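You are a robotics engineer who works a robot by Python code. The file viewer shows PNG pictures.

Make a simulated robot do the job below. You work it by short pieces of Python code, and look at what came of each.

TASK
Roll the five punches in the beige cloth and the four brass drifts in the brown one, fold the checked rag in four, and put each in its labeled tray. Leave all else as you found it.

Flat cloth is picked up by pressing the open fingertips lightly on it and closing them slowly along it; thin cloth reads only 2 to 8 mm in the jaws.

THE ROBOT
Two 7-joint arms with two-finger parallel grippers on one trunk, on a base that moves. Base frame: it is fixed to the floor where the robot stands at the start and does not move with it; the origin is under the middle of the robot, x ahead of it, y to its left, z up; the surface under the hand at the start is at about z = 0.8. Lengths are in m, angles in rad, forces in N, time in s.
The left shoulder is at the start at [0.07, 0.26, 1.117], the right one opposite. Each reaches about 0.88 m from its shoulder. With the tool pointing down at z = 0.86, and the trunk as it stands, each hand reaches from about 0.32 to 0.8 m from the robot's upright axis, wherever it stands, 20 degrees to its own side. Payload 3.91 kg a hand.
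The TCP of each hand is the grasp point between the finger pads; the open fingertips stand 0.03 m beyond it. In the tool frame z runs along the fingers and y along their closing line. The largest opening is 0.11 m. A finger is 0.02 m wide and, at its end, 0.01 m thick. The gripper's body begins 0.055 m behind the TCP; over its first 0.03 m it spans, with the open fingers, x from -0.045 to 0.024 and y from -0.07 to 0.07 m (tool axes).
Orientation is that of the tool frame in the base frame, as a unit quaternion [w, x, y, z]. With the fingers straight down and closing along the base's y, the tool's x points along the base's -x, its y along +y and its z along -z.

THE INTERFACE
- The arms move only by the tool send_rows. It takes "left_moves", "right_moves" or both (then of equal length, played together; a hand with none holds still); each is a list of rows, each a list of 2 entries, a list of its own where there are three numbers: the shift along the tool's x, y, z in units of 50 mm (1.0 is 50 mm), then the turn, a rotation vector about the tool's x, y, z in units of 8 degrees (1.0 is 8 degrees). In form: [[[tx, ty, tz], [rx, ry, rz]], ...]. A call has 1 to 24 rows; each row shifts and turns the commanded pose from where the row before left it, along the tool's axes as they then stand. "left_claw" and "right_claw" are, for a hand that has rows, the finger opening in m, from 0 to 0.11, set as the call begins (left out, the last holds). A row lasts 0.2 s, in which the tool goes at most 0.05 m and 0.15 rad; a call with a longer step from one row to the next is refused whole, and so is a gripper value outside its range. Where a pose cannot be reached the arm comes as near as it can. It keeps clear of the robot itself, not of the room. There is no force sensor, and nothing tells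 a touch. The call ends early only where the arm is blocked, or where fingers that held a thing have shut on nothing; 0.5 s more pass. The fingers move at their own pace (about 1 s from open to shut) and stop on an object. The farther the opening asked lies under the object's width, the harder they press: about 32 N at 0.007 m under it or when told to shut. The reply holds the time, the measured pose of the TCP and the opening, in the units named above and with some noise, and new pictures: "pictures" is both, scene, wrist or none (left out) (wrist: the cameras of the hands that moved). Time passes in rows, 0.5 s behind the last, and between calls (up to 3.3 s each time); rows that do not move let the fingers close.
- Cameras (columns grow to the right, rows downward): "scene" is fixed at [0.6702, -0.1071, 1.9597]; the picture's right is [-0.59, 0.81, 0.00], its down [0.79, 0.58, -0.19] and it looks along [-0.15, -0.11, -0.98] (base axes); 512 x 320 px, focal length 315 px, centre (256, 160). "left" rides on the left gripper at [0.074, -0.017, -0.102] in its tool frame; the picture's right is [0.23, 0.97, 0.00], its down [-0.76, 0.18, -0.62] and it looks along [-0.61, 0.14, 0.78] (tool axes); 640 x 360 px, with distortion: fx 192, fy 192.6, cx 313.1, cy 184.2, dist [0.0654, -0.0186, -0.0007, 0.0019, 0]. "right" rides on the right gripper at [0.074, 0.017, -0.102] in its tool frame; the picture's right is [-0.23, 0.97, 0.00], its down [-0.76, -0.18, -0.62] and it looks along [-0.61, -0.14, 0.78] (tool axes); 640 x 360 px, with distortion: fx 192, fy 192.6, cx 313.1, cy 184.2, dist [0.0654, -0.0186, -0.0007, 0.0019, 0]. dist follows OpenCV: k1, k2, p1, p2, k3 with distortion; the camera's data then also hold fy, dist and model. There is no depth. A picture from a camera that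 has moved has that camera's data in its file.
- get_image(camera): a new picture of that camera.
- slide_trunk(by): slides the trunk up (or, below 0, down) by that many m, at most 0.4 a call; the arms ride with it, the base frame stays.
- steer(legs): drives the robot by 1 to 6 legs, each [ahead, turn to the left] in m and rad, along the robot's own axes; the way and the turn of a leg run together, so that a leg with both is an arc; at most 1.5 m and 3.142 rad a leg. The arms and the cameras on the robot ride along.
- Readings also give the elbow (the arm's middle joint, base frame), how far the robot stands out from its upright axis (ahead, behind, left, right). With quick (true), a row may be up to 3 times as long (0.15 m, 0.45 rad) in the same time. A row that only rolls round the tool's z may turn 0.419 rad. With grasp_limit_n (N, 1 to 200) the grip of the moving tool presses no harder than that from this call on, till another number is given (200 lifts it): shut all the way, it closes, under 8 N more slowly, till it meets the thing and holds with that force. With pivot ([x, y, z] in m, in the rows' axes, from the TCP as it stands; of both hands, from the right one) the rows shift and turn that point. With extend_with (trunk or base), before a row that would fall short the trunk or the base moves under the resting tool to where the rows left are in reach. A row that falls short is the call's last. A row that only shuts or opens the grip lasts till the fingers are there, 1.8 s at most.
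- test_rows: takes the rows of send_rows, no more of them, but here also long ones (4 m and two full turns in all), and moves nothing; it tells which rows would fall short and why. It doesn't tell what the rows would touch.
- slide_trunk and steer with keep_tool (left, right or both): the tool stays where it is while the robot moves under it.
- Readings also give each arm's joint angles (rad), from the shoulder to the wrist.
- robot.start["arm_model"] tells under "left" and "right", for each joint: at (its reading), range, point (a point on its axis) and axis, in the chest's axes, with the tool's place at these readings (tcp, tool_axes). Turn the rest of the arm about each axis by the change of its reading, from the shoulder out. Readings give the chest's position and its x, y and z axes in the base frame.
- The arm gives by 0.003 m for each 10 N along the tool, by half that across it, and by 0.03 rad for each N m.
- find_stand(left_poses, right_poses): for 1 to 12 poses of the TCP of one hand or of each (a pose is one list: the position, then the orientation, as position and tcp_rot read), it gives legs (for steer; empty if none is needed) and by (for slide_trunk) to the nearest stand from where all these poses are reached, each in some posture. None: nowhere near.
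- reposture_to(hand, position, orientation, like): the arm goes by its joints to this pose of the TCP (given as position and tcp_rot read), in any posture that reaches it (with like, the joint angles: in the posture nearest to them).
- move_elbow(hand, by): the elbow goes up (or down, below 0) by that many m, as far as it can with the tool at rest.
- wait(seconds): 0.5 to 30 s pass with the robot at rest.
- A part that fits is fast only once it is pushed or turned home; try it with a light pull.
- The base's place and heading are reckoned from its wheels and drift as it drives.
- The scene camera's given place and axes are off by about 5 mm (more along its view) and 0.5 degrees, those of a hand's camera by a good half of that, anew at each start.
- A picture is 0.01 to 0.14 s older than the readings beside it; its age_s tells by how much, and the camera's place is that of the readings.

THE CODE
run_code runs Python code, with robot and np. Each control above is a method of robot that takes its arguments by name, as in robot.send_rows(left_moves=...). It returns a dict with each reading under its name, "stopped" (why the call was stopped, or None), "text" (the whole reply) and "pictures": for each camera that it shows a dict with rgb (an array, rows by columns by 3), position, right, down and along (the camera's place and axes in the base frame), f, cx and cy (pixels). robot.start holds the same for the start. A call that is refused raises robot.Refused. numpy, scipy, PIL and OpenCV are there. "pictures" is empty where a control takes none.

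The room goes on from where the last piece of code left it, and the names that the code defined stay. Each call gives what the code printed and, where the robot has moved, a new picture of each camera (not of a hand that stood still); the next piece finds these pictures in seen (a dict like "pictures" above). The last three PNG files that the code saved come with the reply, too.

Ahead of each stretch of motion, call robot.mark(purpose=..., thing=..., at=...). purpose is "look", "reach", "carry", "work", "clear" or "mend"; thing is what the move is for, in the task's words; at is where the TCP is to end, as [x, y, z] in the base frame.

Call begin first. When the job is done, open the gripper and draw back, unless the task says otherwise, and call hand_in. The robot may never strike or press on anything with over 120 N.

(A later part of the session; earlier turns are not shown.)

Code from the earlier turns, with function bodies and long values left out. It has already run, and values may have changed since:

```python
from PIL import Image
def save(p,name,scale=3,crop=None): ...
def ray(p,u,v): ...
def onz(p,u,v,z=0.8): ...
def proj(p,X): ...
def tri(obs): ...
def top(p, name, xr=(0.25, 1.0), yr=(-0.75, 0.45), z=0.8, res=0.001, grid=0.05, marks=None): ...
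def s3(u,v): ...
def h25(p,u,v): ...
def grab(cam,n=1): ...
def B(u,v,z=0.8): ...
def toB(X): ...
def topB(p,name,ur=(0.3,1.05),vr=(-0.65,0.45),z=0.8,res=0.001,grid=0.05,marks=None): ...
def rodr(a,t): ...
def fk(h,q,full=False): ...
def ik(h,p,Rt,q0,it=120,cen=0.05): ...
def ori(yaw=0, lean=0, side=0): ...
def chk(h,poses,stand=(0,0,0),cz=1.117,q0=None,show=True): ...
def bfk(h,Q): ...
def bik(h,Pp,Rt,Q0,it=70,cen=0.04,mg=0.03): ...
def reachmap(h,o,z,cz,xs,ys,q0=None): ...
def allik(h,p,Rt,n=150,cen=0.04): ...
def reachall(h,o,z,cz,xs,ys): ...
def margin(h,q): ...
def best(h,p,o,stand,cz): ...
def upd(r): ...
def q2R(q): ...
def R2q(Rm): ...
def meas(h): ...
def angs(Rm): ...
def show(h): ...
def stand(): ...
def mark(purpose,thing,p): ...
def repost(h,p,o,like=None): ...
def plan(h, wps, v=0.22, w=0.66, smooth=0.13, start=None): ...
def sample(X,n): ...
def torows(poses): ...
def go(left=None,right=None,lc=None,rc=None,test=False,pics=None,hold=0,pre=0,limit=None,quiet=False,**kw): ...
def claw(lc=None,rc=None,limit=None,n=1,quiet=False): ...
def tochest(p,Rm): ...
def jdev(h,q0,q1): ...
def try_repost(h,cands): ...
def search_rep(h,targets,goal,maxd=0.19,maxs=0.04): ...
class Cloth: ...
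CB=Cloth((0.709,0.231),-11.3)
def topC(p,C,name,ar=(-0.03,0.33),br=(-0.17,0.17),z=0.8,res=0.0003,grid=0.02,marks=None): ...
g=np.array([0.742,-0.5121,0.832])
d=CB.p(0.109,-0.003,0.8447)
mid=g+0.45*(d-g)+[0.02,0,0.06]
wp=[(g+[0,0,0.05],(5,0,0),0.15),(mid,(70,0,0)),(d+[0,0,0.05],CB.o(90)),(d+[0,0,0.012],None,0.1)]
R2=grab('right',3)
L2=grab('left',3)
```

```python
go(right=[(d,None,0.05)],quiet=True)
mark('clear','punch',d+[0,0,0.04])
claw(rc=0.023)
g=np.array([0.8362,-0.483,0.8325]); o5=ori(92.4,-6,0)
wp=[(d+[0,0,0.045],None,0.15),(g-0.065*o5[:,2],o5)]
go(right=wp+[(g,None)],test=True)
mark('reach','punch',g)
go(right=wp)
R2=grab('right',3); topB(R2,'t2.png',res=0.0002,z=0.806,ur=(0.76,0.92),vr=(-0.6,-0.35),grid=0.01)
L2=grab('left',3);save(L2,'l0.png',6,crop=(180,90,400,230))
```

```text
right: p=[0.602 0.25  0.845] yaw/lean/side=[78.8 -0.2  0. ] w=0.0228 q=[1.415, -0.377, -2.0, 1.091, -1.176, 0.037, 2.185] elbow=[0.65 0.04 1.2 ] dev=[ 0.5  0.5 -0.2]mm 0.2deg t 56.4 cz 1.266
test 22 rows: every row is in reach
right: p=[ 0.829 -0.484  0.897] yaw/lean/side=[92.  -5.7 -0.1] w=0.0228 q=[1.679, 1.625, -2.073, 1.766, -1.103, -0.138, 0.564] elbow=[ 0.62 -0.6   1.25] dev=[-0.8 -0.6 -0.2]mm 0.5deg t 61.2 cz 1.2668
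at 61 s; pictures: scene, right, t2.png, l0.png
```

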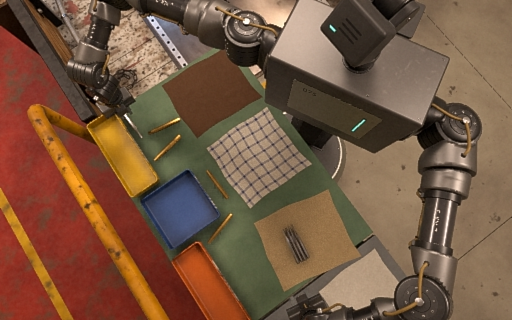

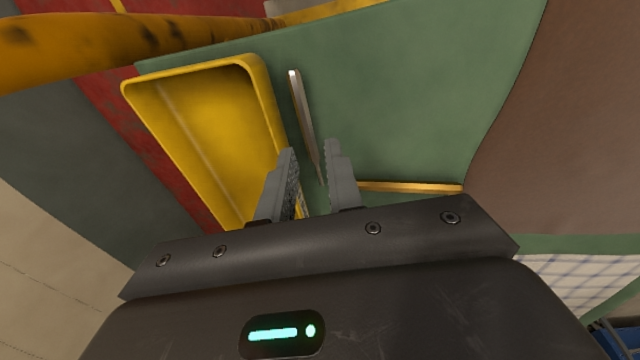

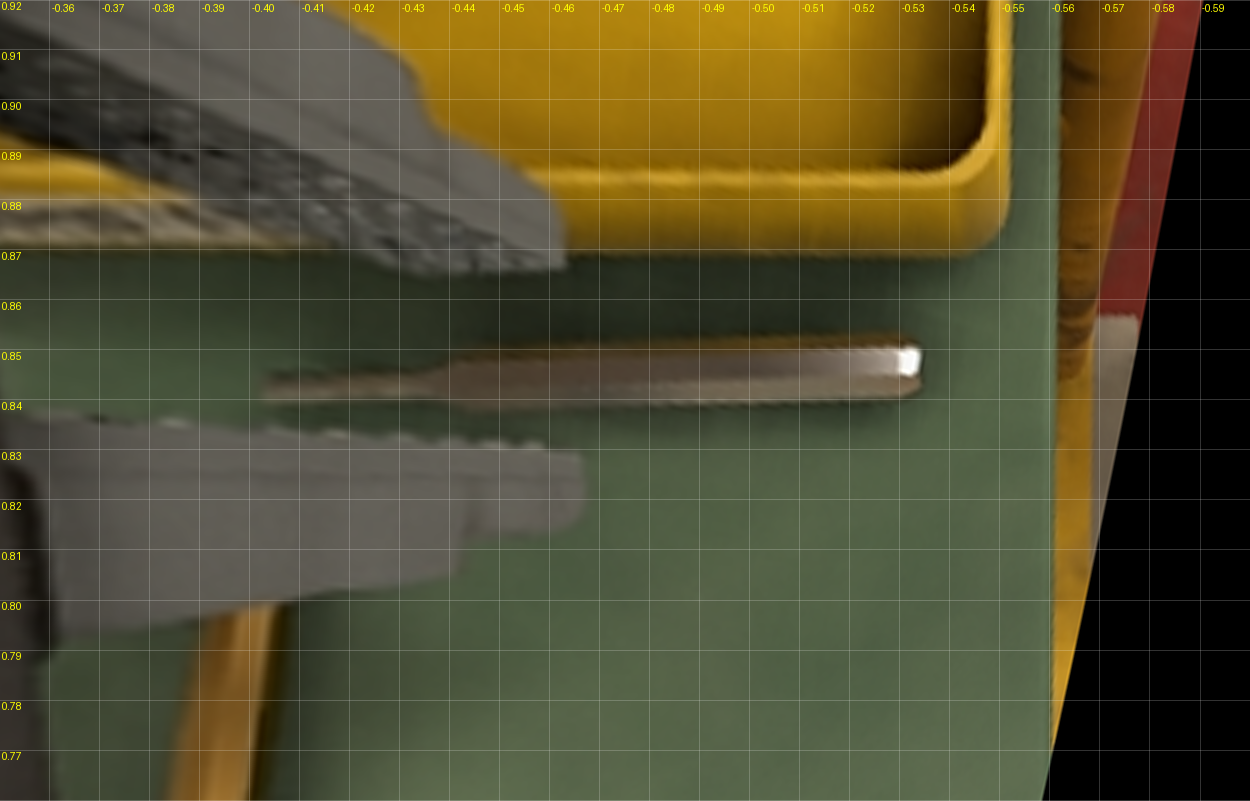

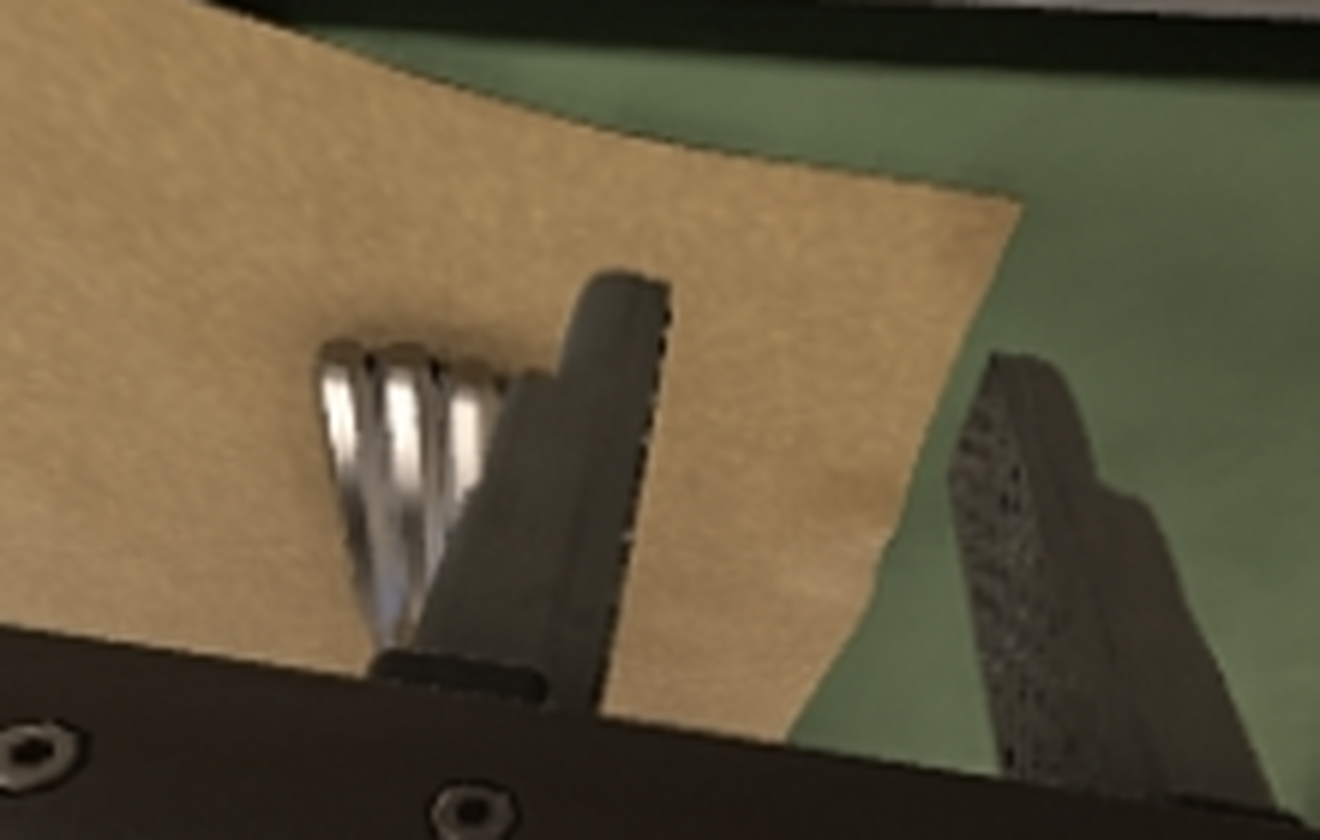

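```python
o5=ori(92.3,-8,0); g=np.array([0.8428,-0.482,0.8033])-0.03*o5[:,2]
go(right=[(g-0.03*o5[:,2],o5,0.1),(g,None,0.05)])
R2=grab('right',3); save(R2,'r0.png',5,crop=(180,40,440,240))
claw(rc=0.0)
```

```text
right: p=[ 0.837 -0.482  0.833] yaw/lean/side=[92.  -7.6 -0.1] w=0.0228 q=[1.511, 1.518, -2.196, 1.669, -0.78, -0.141, 0.564] elbow=[ 0.65 -0.58  1.25] dev=[-1.2 -0.2 -0.4]mm 0.5deg t 62.8 cz 1.2668
right: p=[ 0.837 -0.482  0.833] yaw/lean/side=[92.1 -7.9  0.2] w=0.0122 q=[1.51, 1.524, -2.196, 1.67, -0.77, -0.14, 0.557] elbow=[ 0.65 -0.58  1.25] dev=[-1.3 -0.4 -0.3]mm 0.3deg t 63.6 cz 1.2668
at 64 s; pictures: scene, right, r0.png
```

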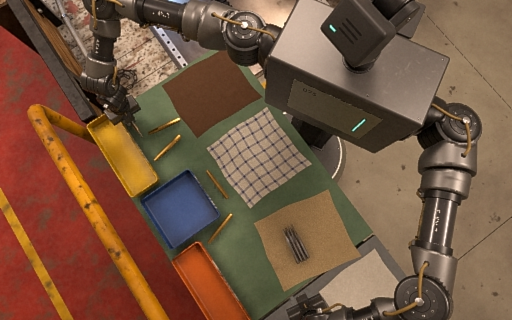

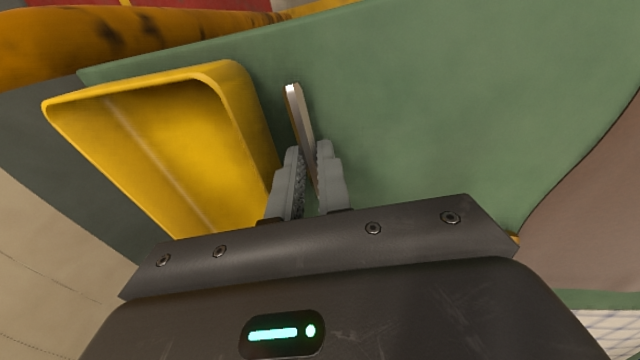

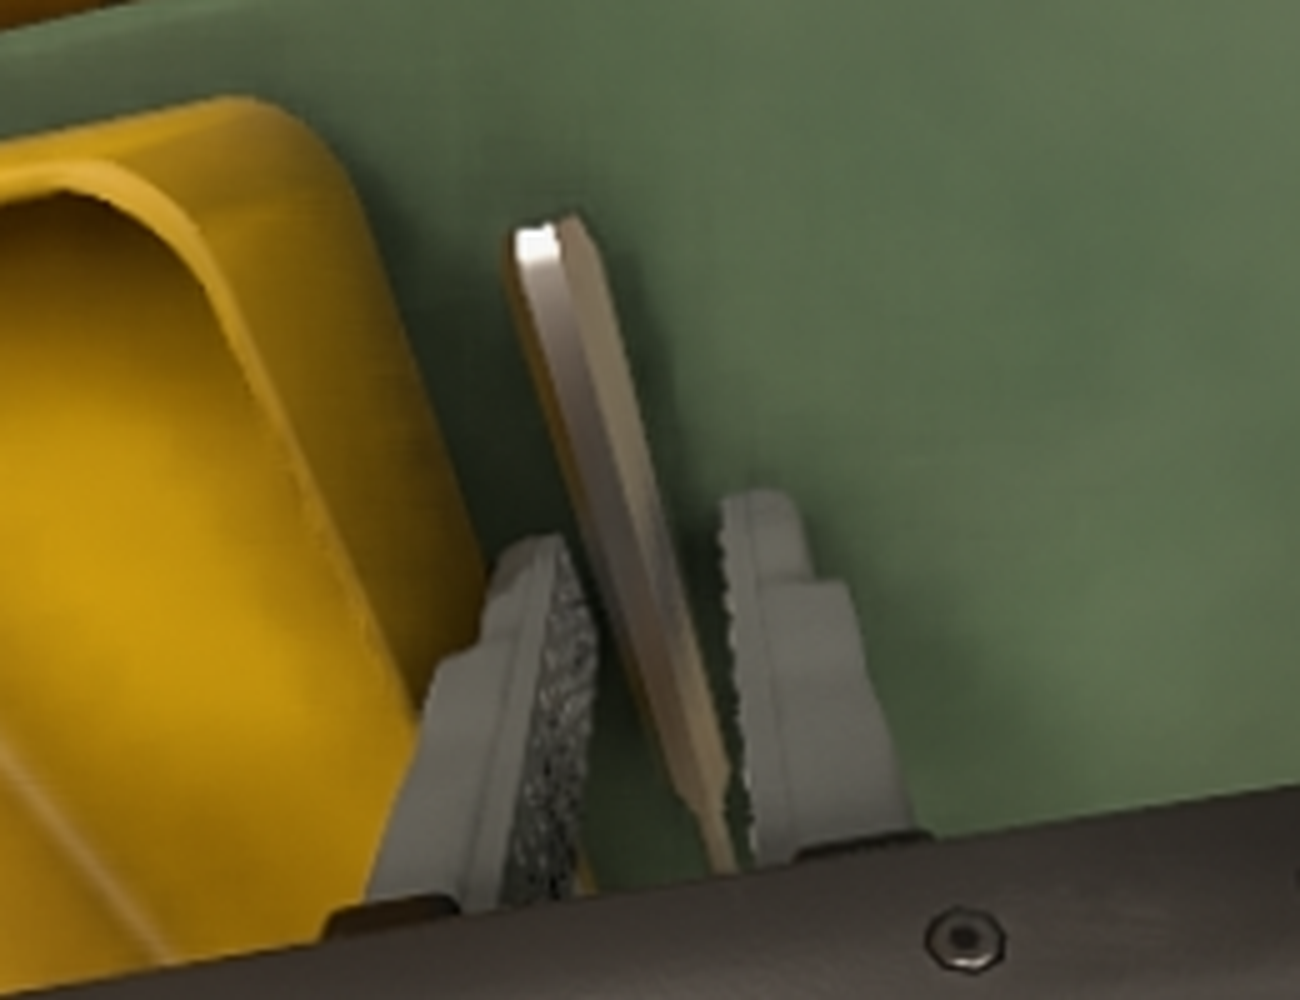

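```python
d=CB.p(0.107,-0.008,0.8452)
wp=[(g-0.06*o5[:,2]+[-0.005,0,0],None,0.15),(d+[0,0,0.05],CB.o(90)),(d+[0,0,0.012],None,0.1)]
go(right=wp+[(d,None)],test=True)
mark('carry','punch',d)
go(right=wp)
R2=grab('right',3); L2=grab('left',3)
topC(R2,CB,'t2.png',ar=(0.02,0.2),br=(-0.13,0.1),z=0.809,res=0.0002,grid=0.01)
save(L2,'l0.png',6,crop=(180,90,400,230))
```

```text
test 24 rows: every row is in reach
right: p=[0.602 0.245 0.857] yaw/lean/side=[79.   0.1 -0.2] w=0.0118 q=[1.44, -0.356, -1.976, 1.148, -1.196, 0.031, 2.21] elbow=[0.66 0.04 1.21] dev=[-0.8  0.6  0.2]mm 0.4deg t 68.6 cz 1.2671
at 69 s; pictures: scene, right, t2.png, l0.png
```

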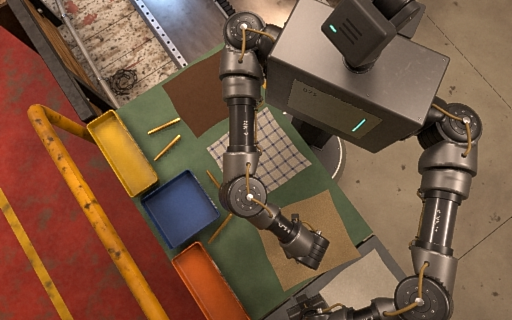

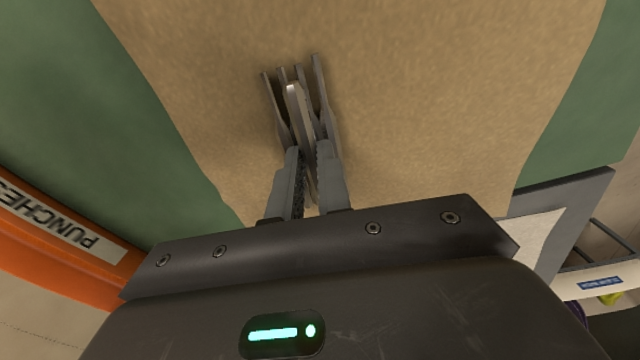

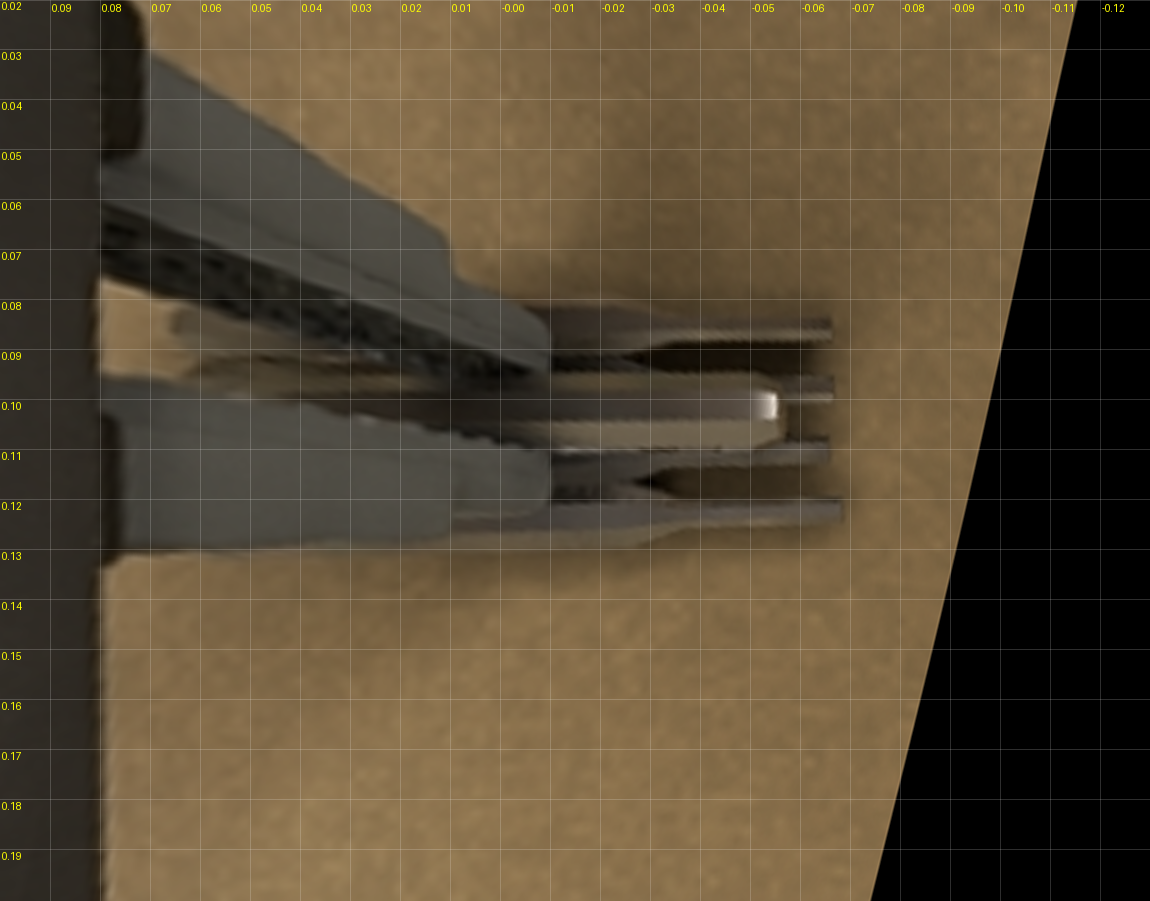

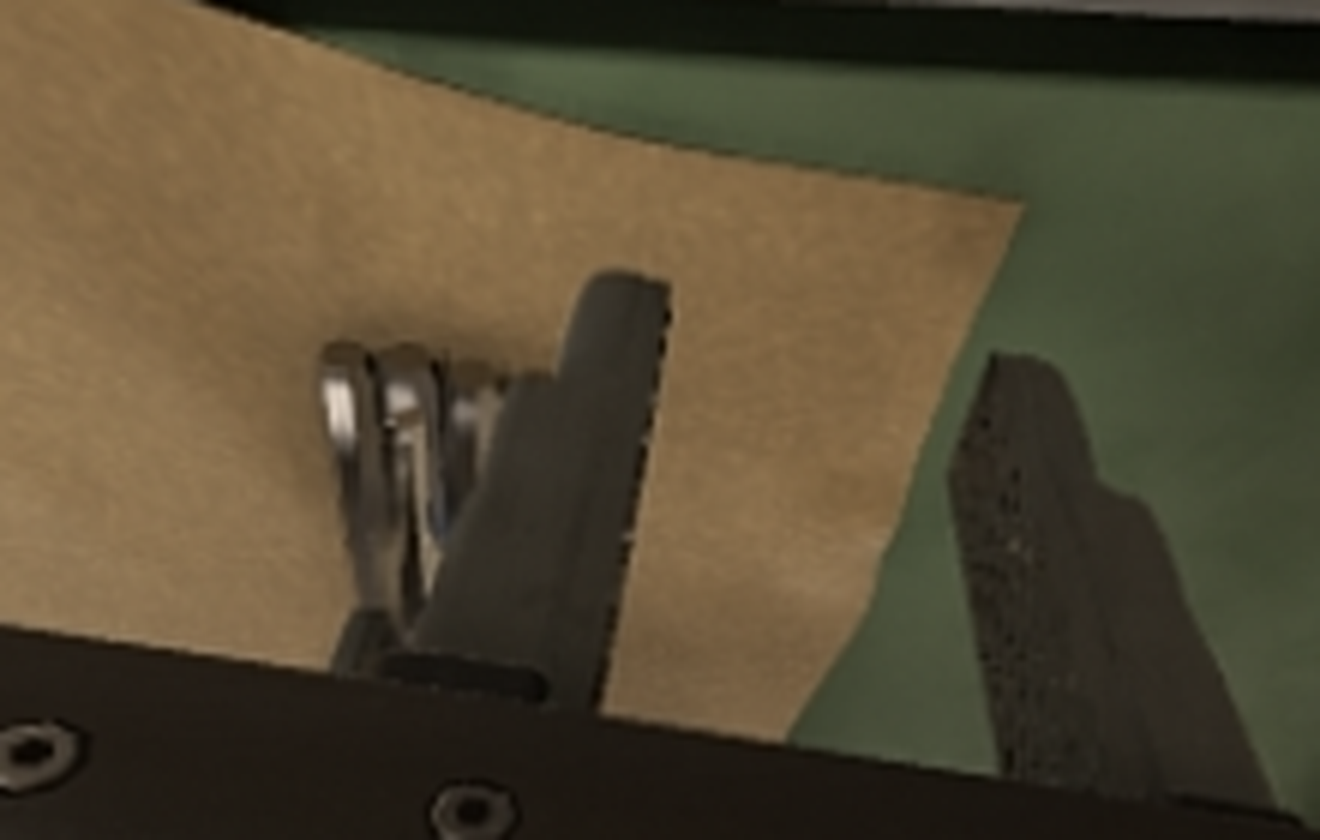

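```python
d=CB.p(0.1045,-0.005,0.8452)
go(right=[(d,None,0.05)],quiet=True)
mark('clear','punch',d+[0,0,0.03])
claw(rc=0.036,quiet=True)
pl=CB.p(0.026,0.08,0.829); pr=CB.p(0.028,-0.08,0.829); up=np.array([0,0,1.])
mark('reach','beige cloth',pl)
go(left=[(pl+0.02*up,CB.o(-90),0.12)],right=[(d+0.03*up,None,0.12),(pr+0.04*up,CB.o(90)),(pr+0.02*up,None,0.1)],lc=0.036)
R2=grab('right',3); L2=grab('left',3)
topC(R2,CB,'t1.png',ar=(-0.04,0.2),br=(-0.16,0.1),z=0.801,res=0.0003,grid=0.01)
topC(L2,CB,'t2.png',ar=(-0.04,0.2),br=(-0.1,0.16),z=0.801,res=0.0003,grid=0.01)
for lean,side in [(0,0),(-15,15),(-25,20),(-35,25)]:
    print(lean,side,end=' ')
    go(left=[(pl,None),(CB.p(0.09,0.08,0.87),CB.o(-90,lean/2,-side/4)),(CB.p(0.16,0.08,0.84),CB.o(-90,lean,-side/2))],right=[(pr,None),(CB.p(0.09,-0.08,0.87),CB.o(90,lean/2,side/2)),(CB.p(0.16,-0.08,0.84),CB.o(90,lean,side))],test=True)
```

```text
left: p=[0.699 0.315 0.848] yaw/lean/side=[-101.4    0.1   -0.2] w=0.0357 q=[1.553, 0.134, -2.194, 1.29, -0.958, 0.15, 0.525] elbow=[0.52 0.4  1.24] dev=[-0.1  0.6 -0.7]mm 0.3deg t 72.5 cz 1.2666
right: p=[0.665 0.158 0.849] yaw/lean/side=[78.5 -0.1 -0.1] w=0.0357 q=[1.452, -0.068, -1.976, 1.449, -1.166, -0.07, 2.21] elbow=[ 0.74 -0.04  1.21] dev=[-0.3  0.1  0. ]mm 0.2deg t 72.5 cz 1.2666
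0 0 test 6 rows: every row is in reach
-15 15 test 6 rows: every row is in reach
-25 20 test 7 rows: right hand would fall short: row 6, 7 (row 6: joint 2, 5 at its end (1 is at the shoulder); short by 0.01 m and 0.035 rad; another posture of the arm reaches the last pose; with extend_with the robot looks for a place from which the rows are in reach)
-35 25 test 8 rows: right hand would fall short: row 6, 7, 8 (row 6: joint 2, 5, 7 at its end (1 is at the shoulder); short by 0.015 m and 0.07 rad; another posture of the arm reaches the last pose; with extend_with the robot looks for a place from which the rows are in reach)
at 72 s; pictures: scene, right, left, t1.png, t2.png
```

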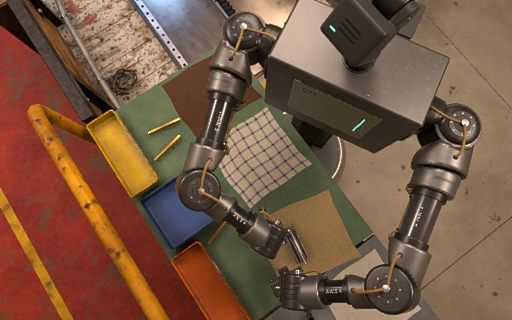

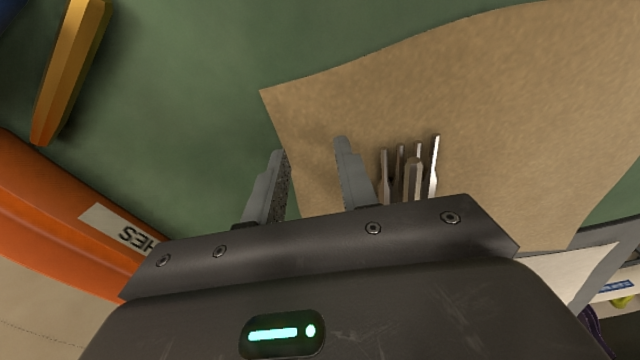

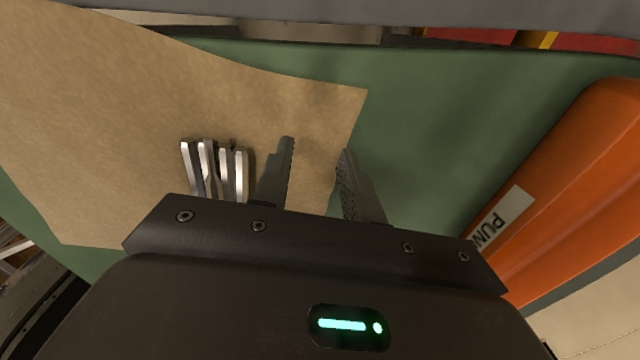

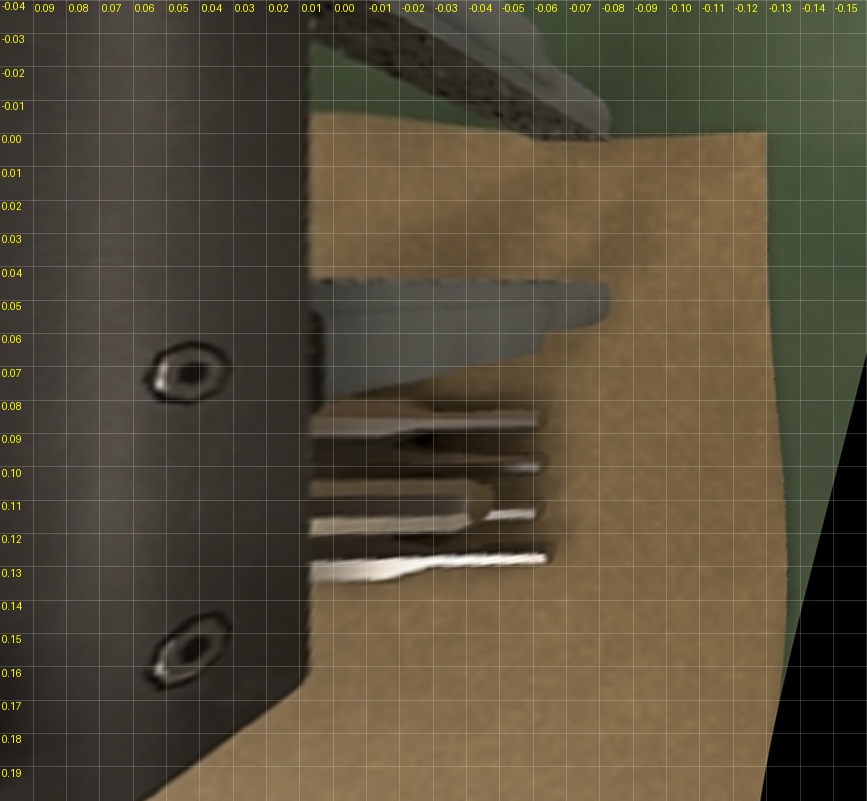

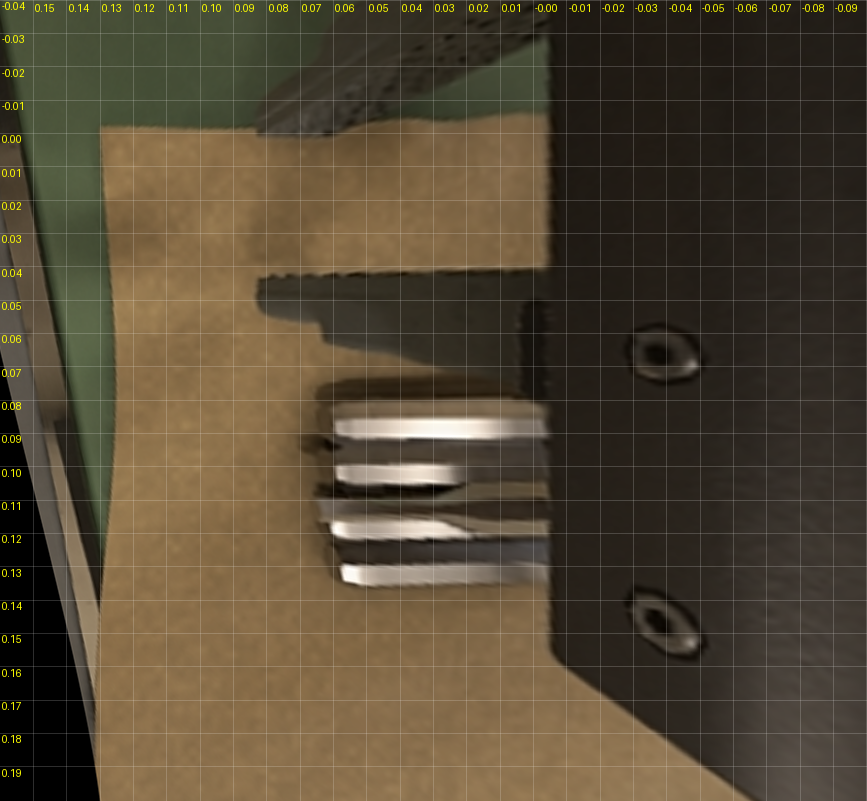

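```python
pl=CB.p(0.024,0.08,0.829); pr=CB.p(0.027,-0.08,0.829)
go(left=[(pl,None,0.04)],right=[(pr,None,0.04)])
R2=grab('right',2); L2=grab('left',2)
def pair(a,b,name,crop=(170,30,470,240),s=2.6):
    ims=[Image.fromarray(p['rgb']).crop(crop) for p in (a,b)]; ims=[i.resize((int(i.width*s),int(i.height*s)),Image.LANCZOS) for i in ims]
    I=Image.new('RGB',(ims[0].width*2,ims[0].height)); I.paste(ims[0],(0,0)); I.paste(ims[1],(ims[0].width,0)); I.save(name)
pair(L2,R2,'p.png')
```

```text
left: p=[0.701 0.314 0.832] yaw/lean/side=[-101.5   -0.1   -0.2] w=0.0357 q=[1.517, 0.119, -2.204, 1.239, -0.939, 0.147, 0.503] elbow=[0.52 0.39 1.23] dev=[-0.5  0.2  2.5]mm 0.3deg t 73.6 cz 1.2669
right: p=[0.667 0.158 0.831] yaw/lean/side=[78.5 -0.2 -0.1] w=0.0357 q=[1.419, -0.075, -1.995, 1.403, -1.143, -0.086, 2.178] elbow=[ 0.73 -0.04  1.2 ] dev=[-0.3 -0.   2.4]mm 0.3deg t 73.6 cz 1.2669
at 74 s; pictures: scene, right, left, p.png
```

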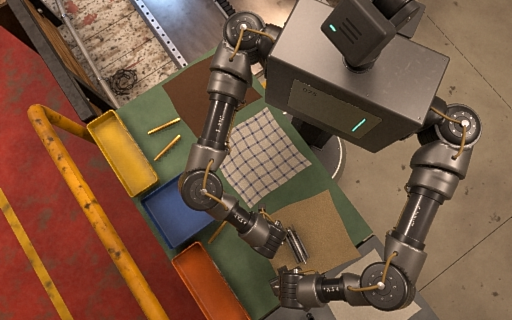

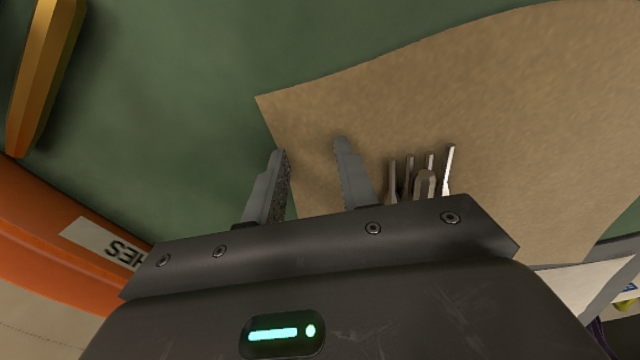

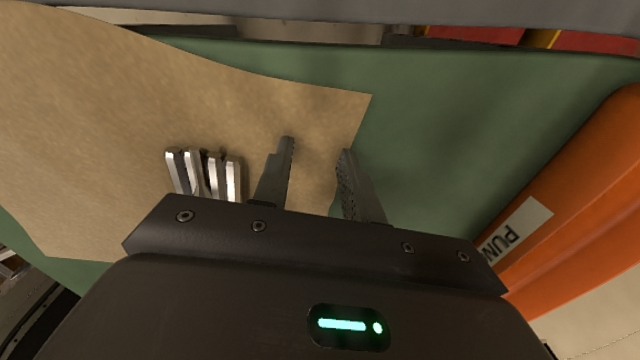

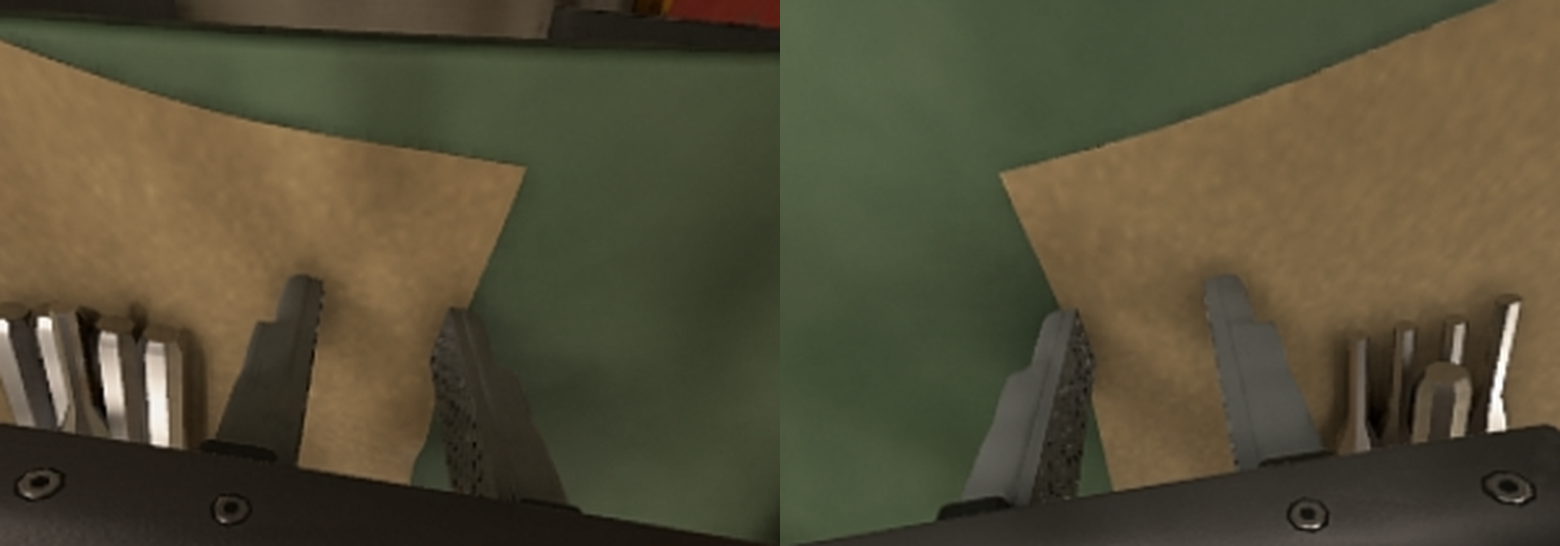

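```python
pl2=CB.p(0.039,0.08,0.8298); pr2=CB.p(0.042,-0.08,0.8298)
mark('work','beige cloth',pl2)
go(left=[(pl2,None,0.022)],right=[(pr2,None,0.022)],lc=0.0,rc=0.0,limit=7,smooth=0)
R2=grab('right',2); L2=grab('left',2); pair(L2,R2,'p.png')
```

```text
left: p=[0.686 0.317 0.832] yaw/lean/side=[-101.3   -0.4   -0.1] w=0.0 q=[1.524, 0.161, -2.194, 1.321, -0.939, 0.096, 0.529] elbow=[0.51 0.4  1.23] dev=[-0.4  0.2  1.8]mm 0.4deg t 76.2 cz 1.2666
right: p=[0.652 0.161 0.832] yaw/lean/side=[78.4  0.  -0. ] w=0.0023 q=[1.41, -0.094, -1.983, 1.421, -1.157, -0.099, 2.211] elbow=[ 0.73 -0.04  1.2 ] dev=[-0.3  0.6  1.8]mm 0.3deg t 76.2 cz 1.2666
at 76 s; pictures: scene, right, left, p.png
```

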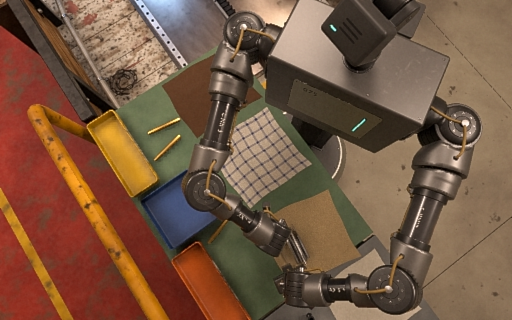

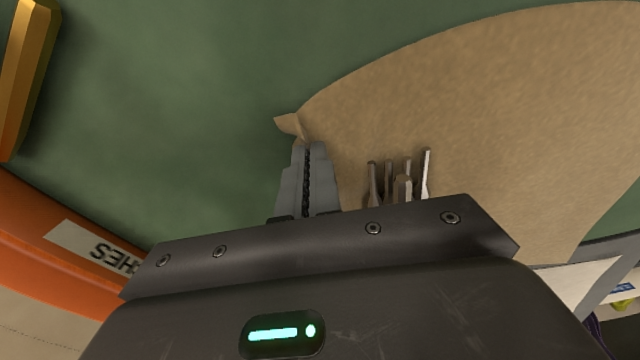

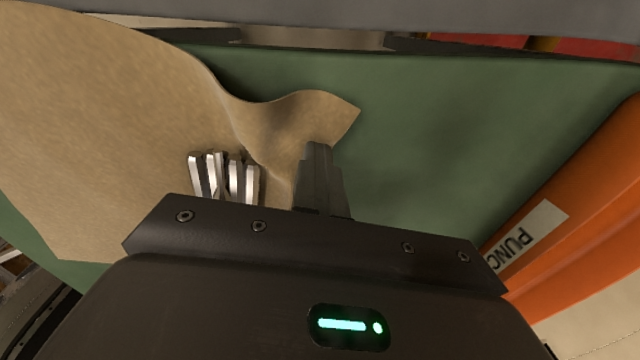

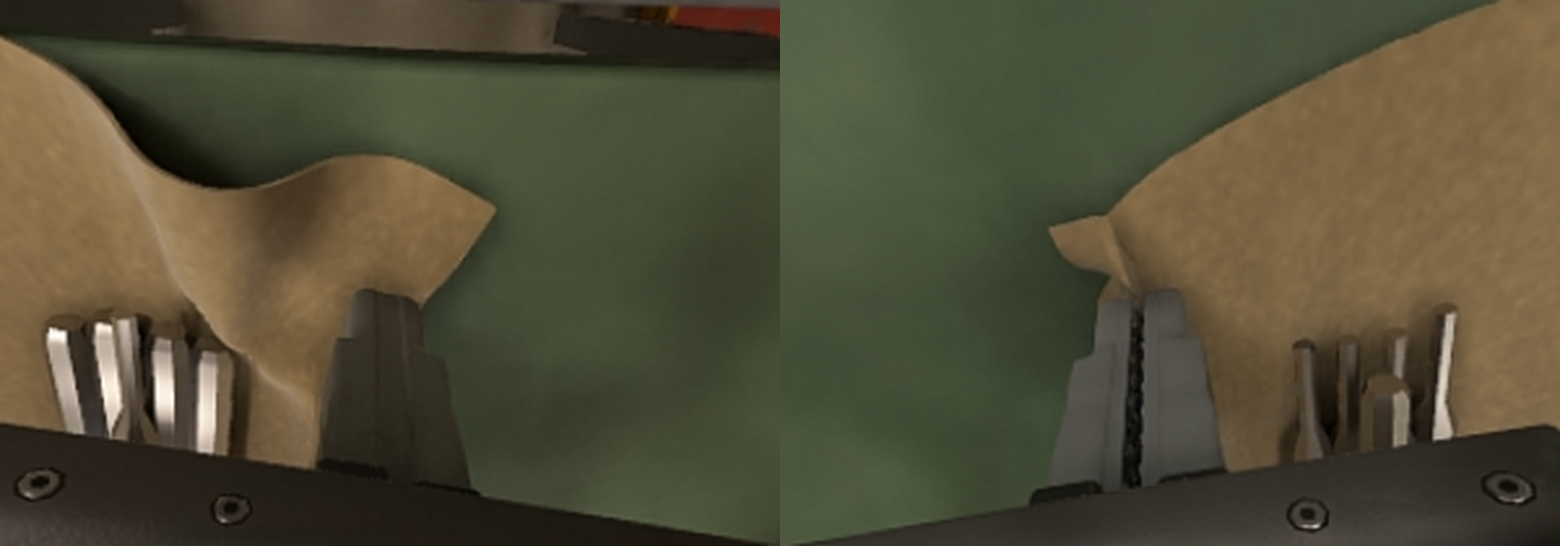

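```python
mark('mend','beige cloth',CB.p(0.028,0.08,0.845))
go(left=[(CB.p(0.026,0.08,0.8305),None,0.04),(CB.p(0.028,0.08,0.845),None,0.05)],lc=0.042,smooth=0.05)
L2=grab('left',3); topC(L2,CB,'t2.png',ar=(-0.04,0.2),br=(-0.1,0.16),z=0.801,res=0.0003,grid=0.01); save(L2,'l0.png',2)
```

```text
left: p=[0.697 0.316 0.845] yaw/lean/side=[-101.3    0.     0.3] w=0.0414 q=[1.543, 0.136, -2.185, 1.29, -0.969, 0.131, 0.522] elbow=[0.51 0.4  1.24] dev=[-0.7  0.5 -0.5]mm 0.3deg t 77.5 cz 1.2666
at 78 s; pictures: scene, left, t2.png, l0.png
```

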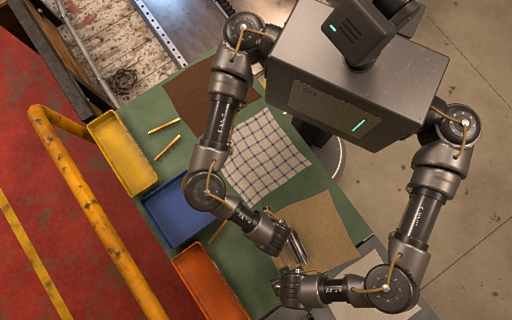

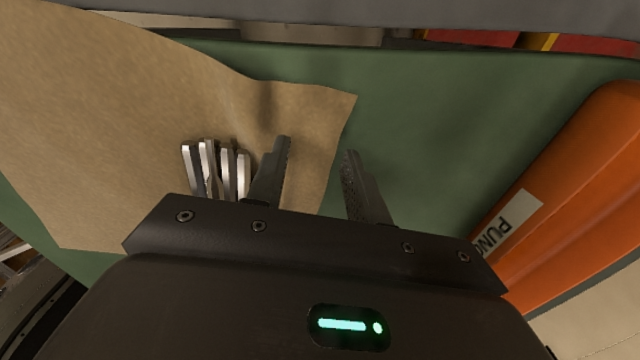

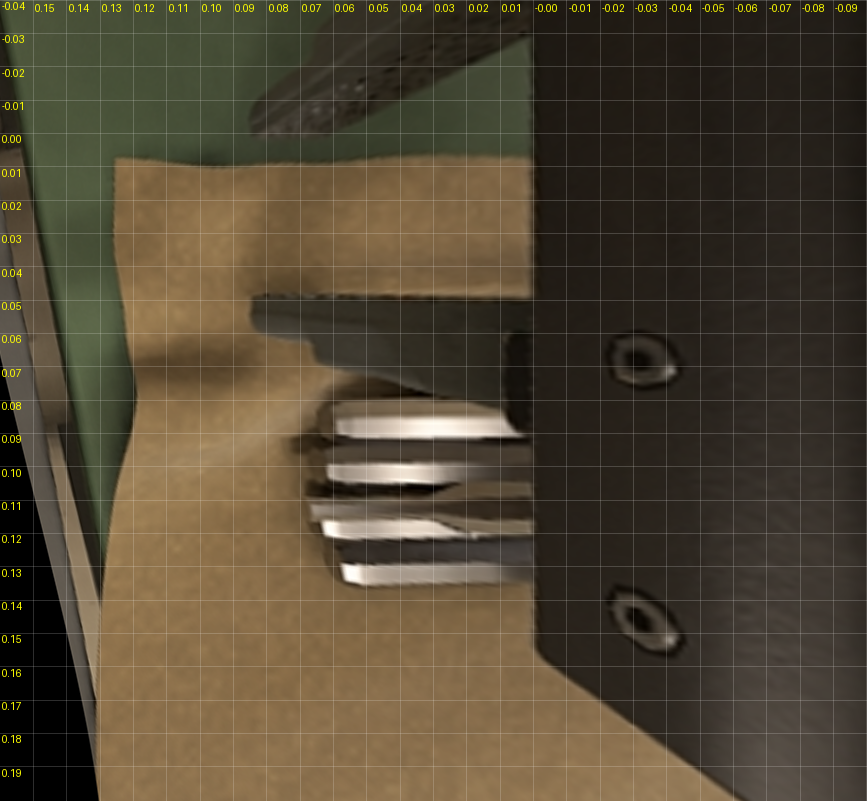

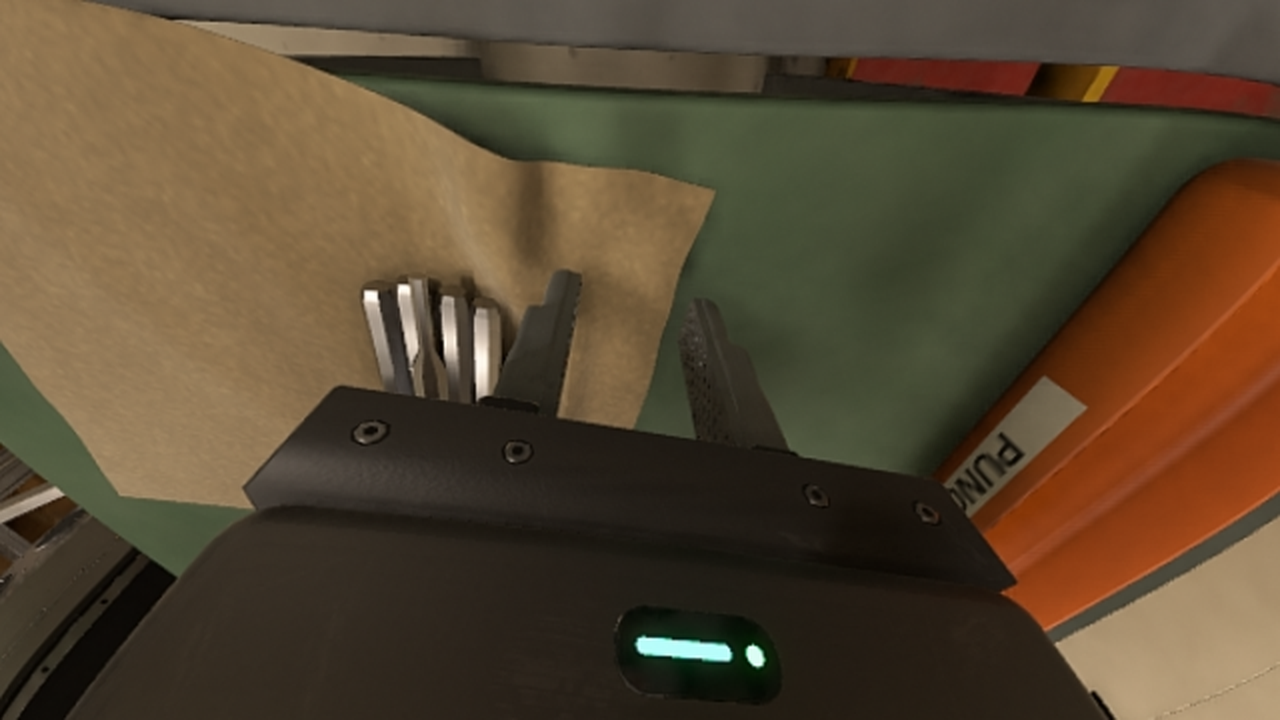

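```python
pl=CB.p(0.037,0.08,0.8285)
go(left=[(pl+0.006*up,CB.o(-90,-0.5),0.05),(pl,None,0.03)],smooth=0.05)
claw(lc=0.02,limit=7)
L2=grab('left',2); save(L2,'l0.png',4,crop=(150,30,470,240))
```

```text
left: p=[0.688 0.317 0.831] yaw/lean/side=[-101.3   -0.3    0. ] w=0.0414 q=[1.525, 0.147, -2.215, 1.307, -0.925, 0.11, 0.532] elbow=[0.51 0.4  1.23] dev=[-0.  -0.2  2.9]mm 0.2deg t 78.8 cz 1.2682
left: p=[0.688 0.316 0.831] yaw/lean/side=[-101.5   -0.3   -0.1] w=0.0198 q=[1.525, 0.148, -2.211, 1.307, -0.925, 0.112, 0.531] elbow=[0.51 0.4  1.23] dev=[ 0.  -0.6  2.9]mm 0.2deg t 80.8 cz 1.2681
at 81 s; pictures: scene, left, l0.png
```

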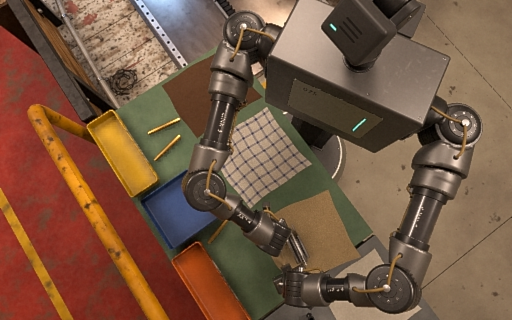

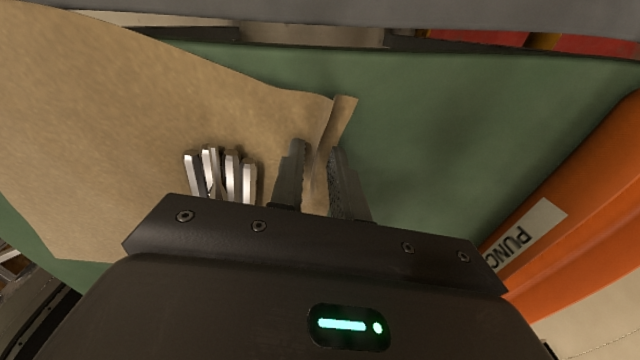

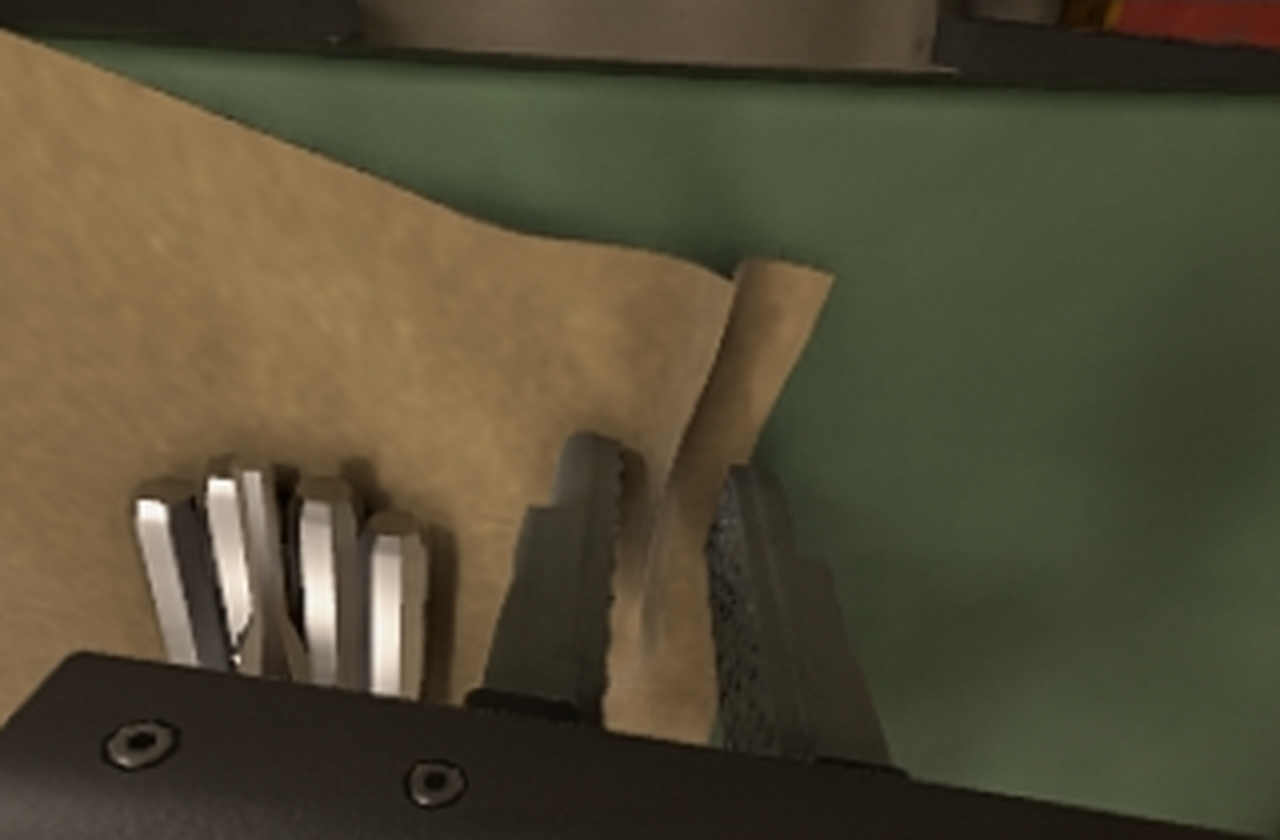

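```python
claw(lc=0.0,limit=7)
claw(lc=0.0,rc=0.0,limit=25)
R2=grab('right',2); L2=grab('left',2); pair(L2,R2,'p.png')
topC(L2,CB,'t2.png',ar=(-0.04,0.2),br=(-0.1,0.16),z=0.808,res=0.0003,grid=0.01)
topC(R2,CB,'t1.png',ar=(-0.04,0.2),br=(-0.16,0.1),z=0.808,res=0.0003,grid=0.01)
```

```text
left: p=[0.687 0.317 0.831] yaw/lean/side=[-101.5   -0.7   -0.1] w=0.003 q=[1.525, 0.155, -2.21, 1.319, -0.92, 0.101, 0.532] elbow=[0.51 0.4  1.23] dev=[-1.1 -0.2  2.9]mm 0.3deg t 82.3 cz 1.268
left: p=[0.687 0.317 0.831] yaw/lean/side=[-101.5   -0.7   -0.2] w=0.0023 q=[1.525, 0.155, -2.21, 1.319, -0.92, 0.101, 0.531] elbow=[0.51 0.4  1.23] dev=[-1.  -0.1  2.9]mm 0.3deg t 82.9 cz 1.268
right: p=[0.651 0.161 0.832] yaw/lean/side=[78.4 -0.2  0.1] w=0.0023 q=[1.407, -0.094, -1.984, 1.421, -1.155, -0.106, 2.213] elbow=[ 0.73 -0.04  1.2 ] dev=[-0.8  0.3  1.8]mm 0.4deg t 82.9 cz 1.268
at 83 s; pictures: scene, left, p.png, t2.png, t1.png
```

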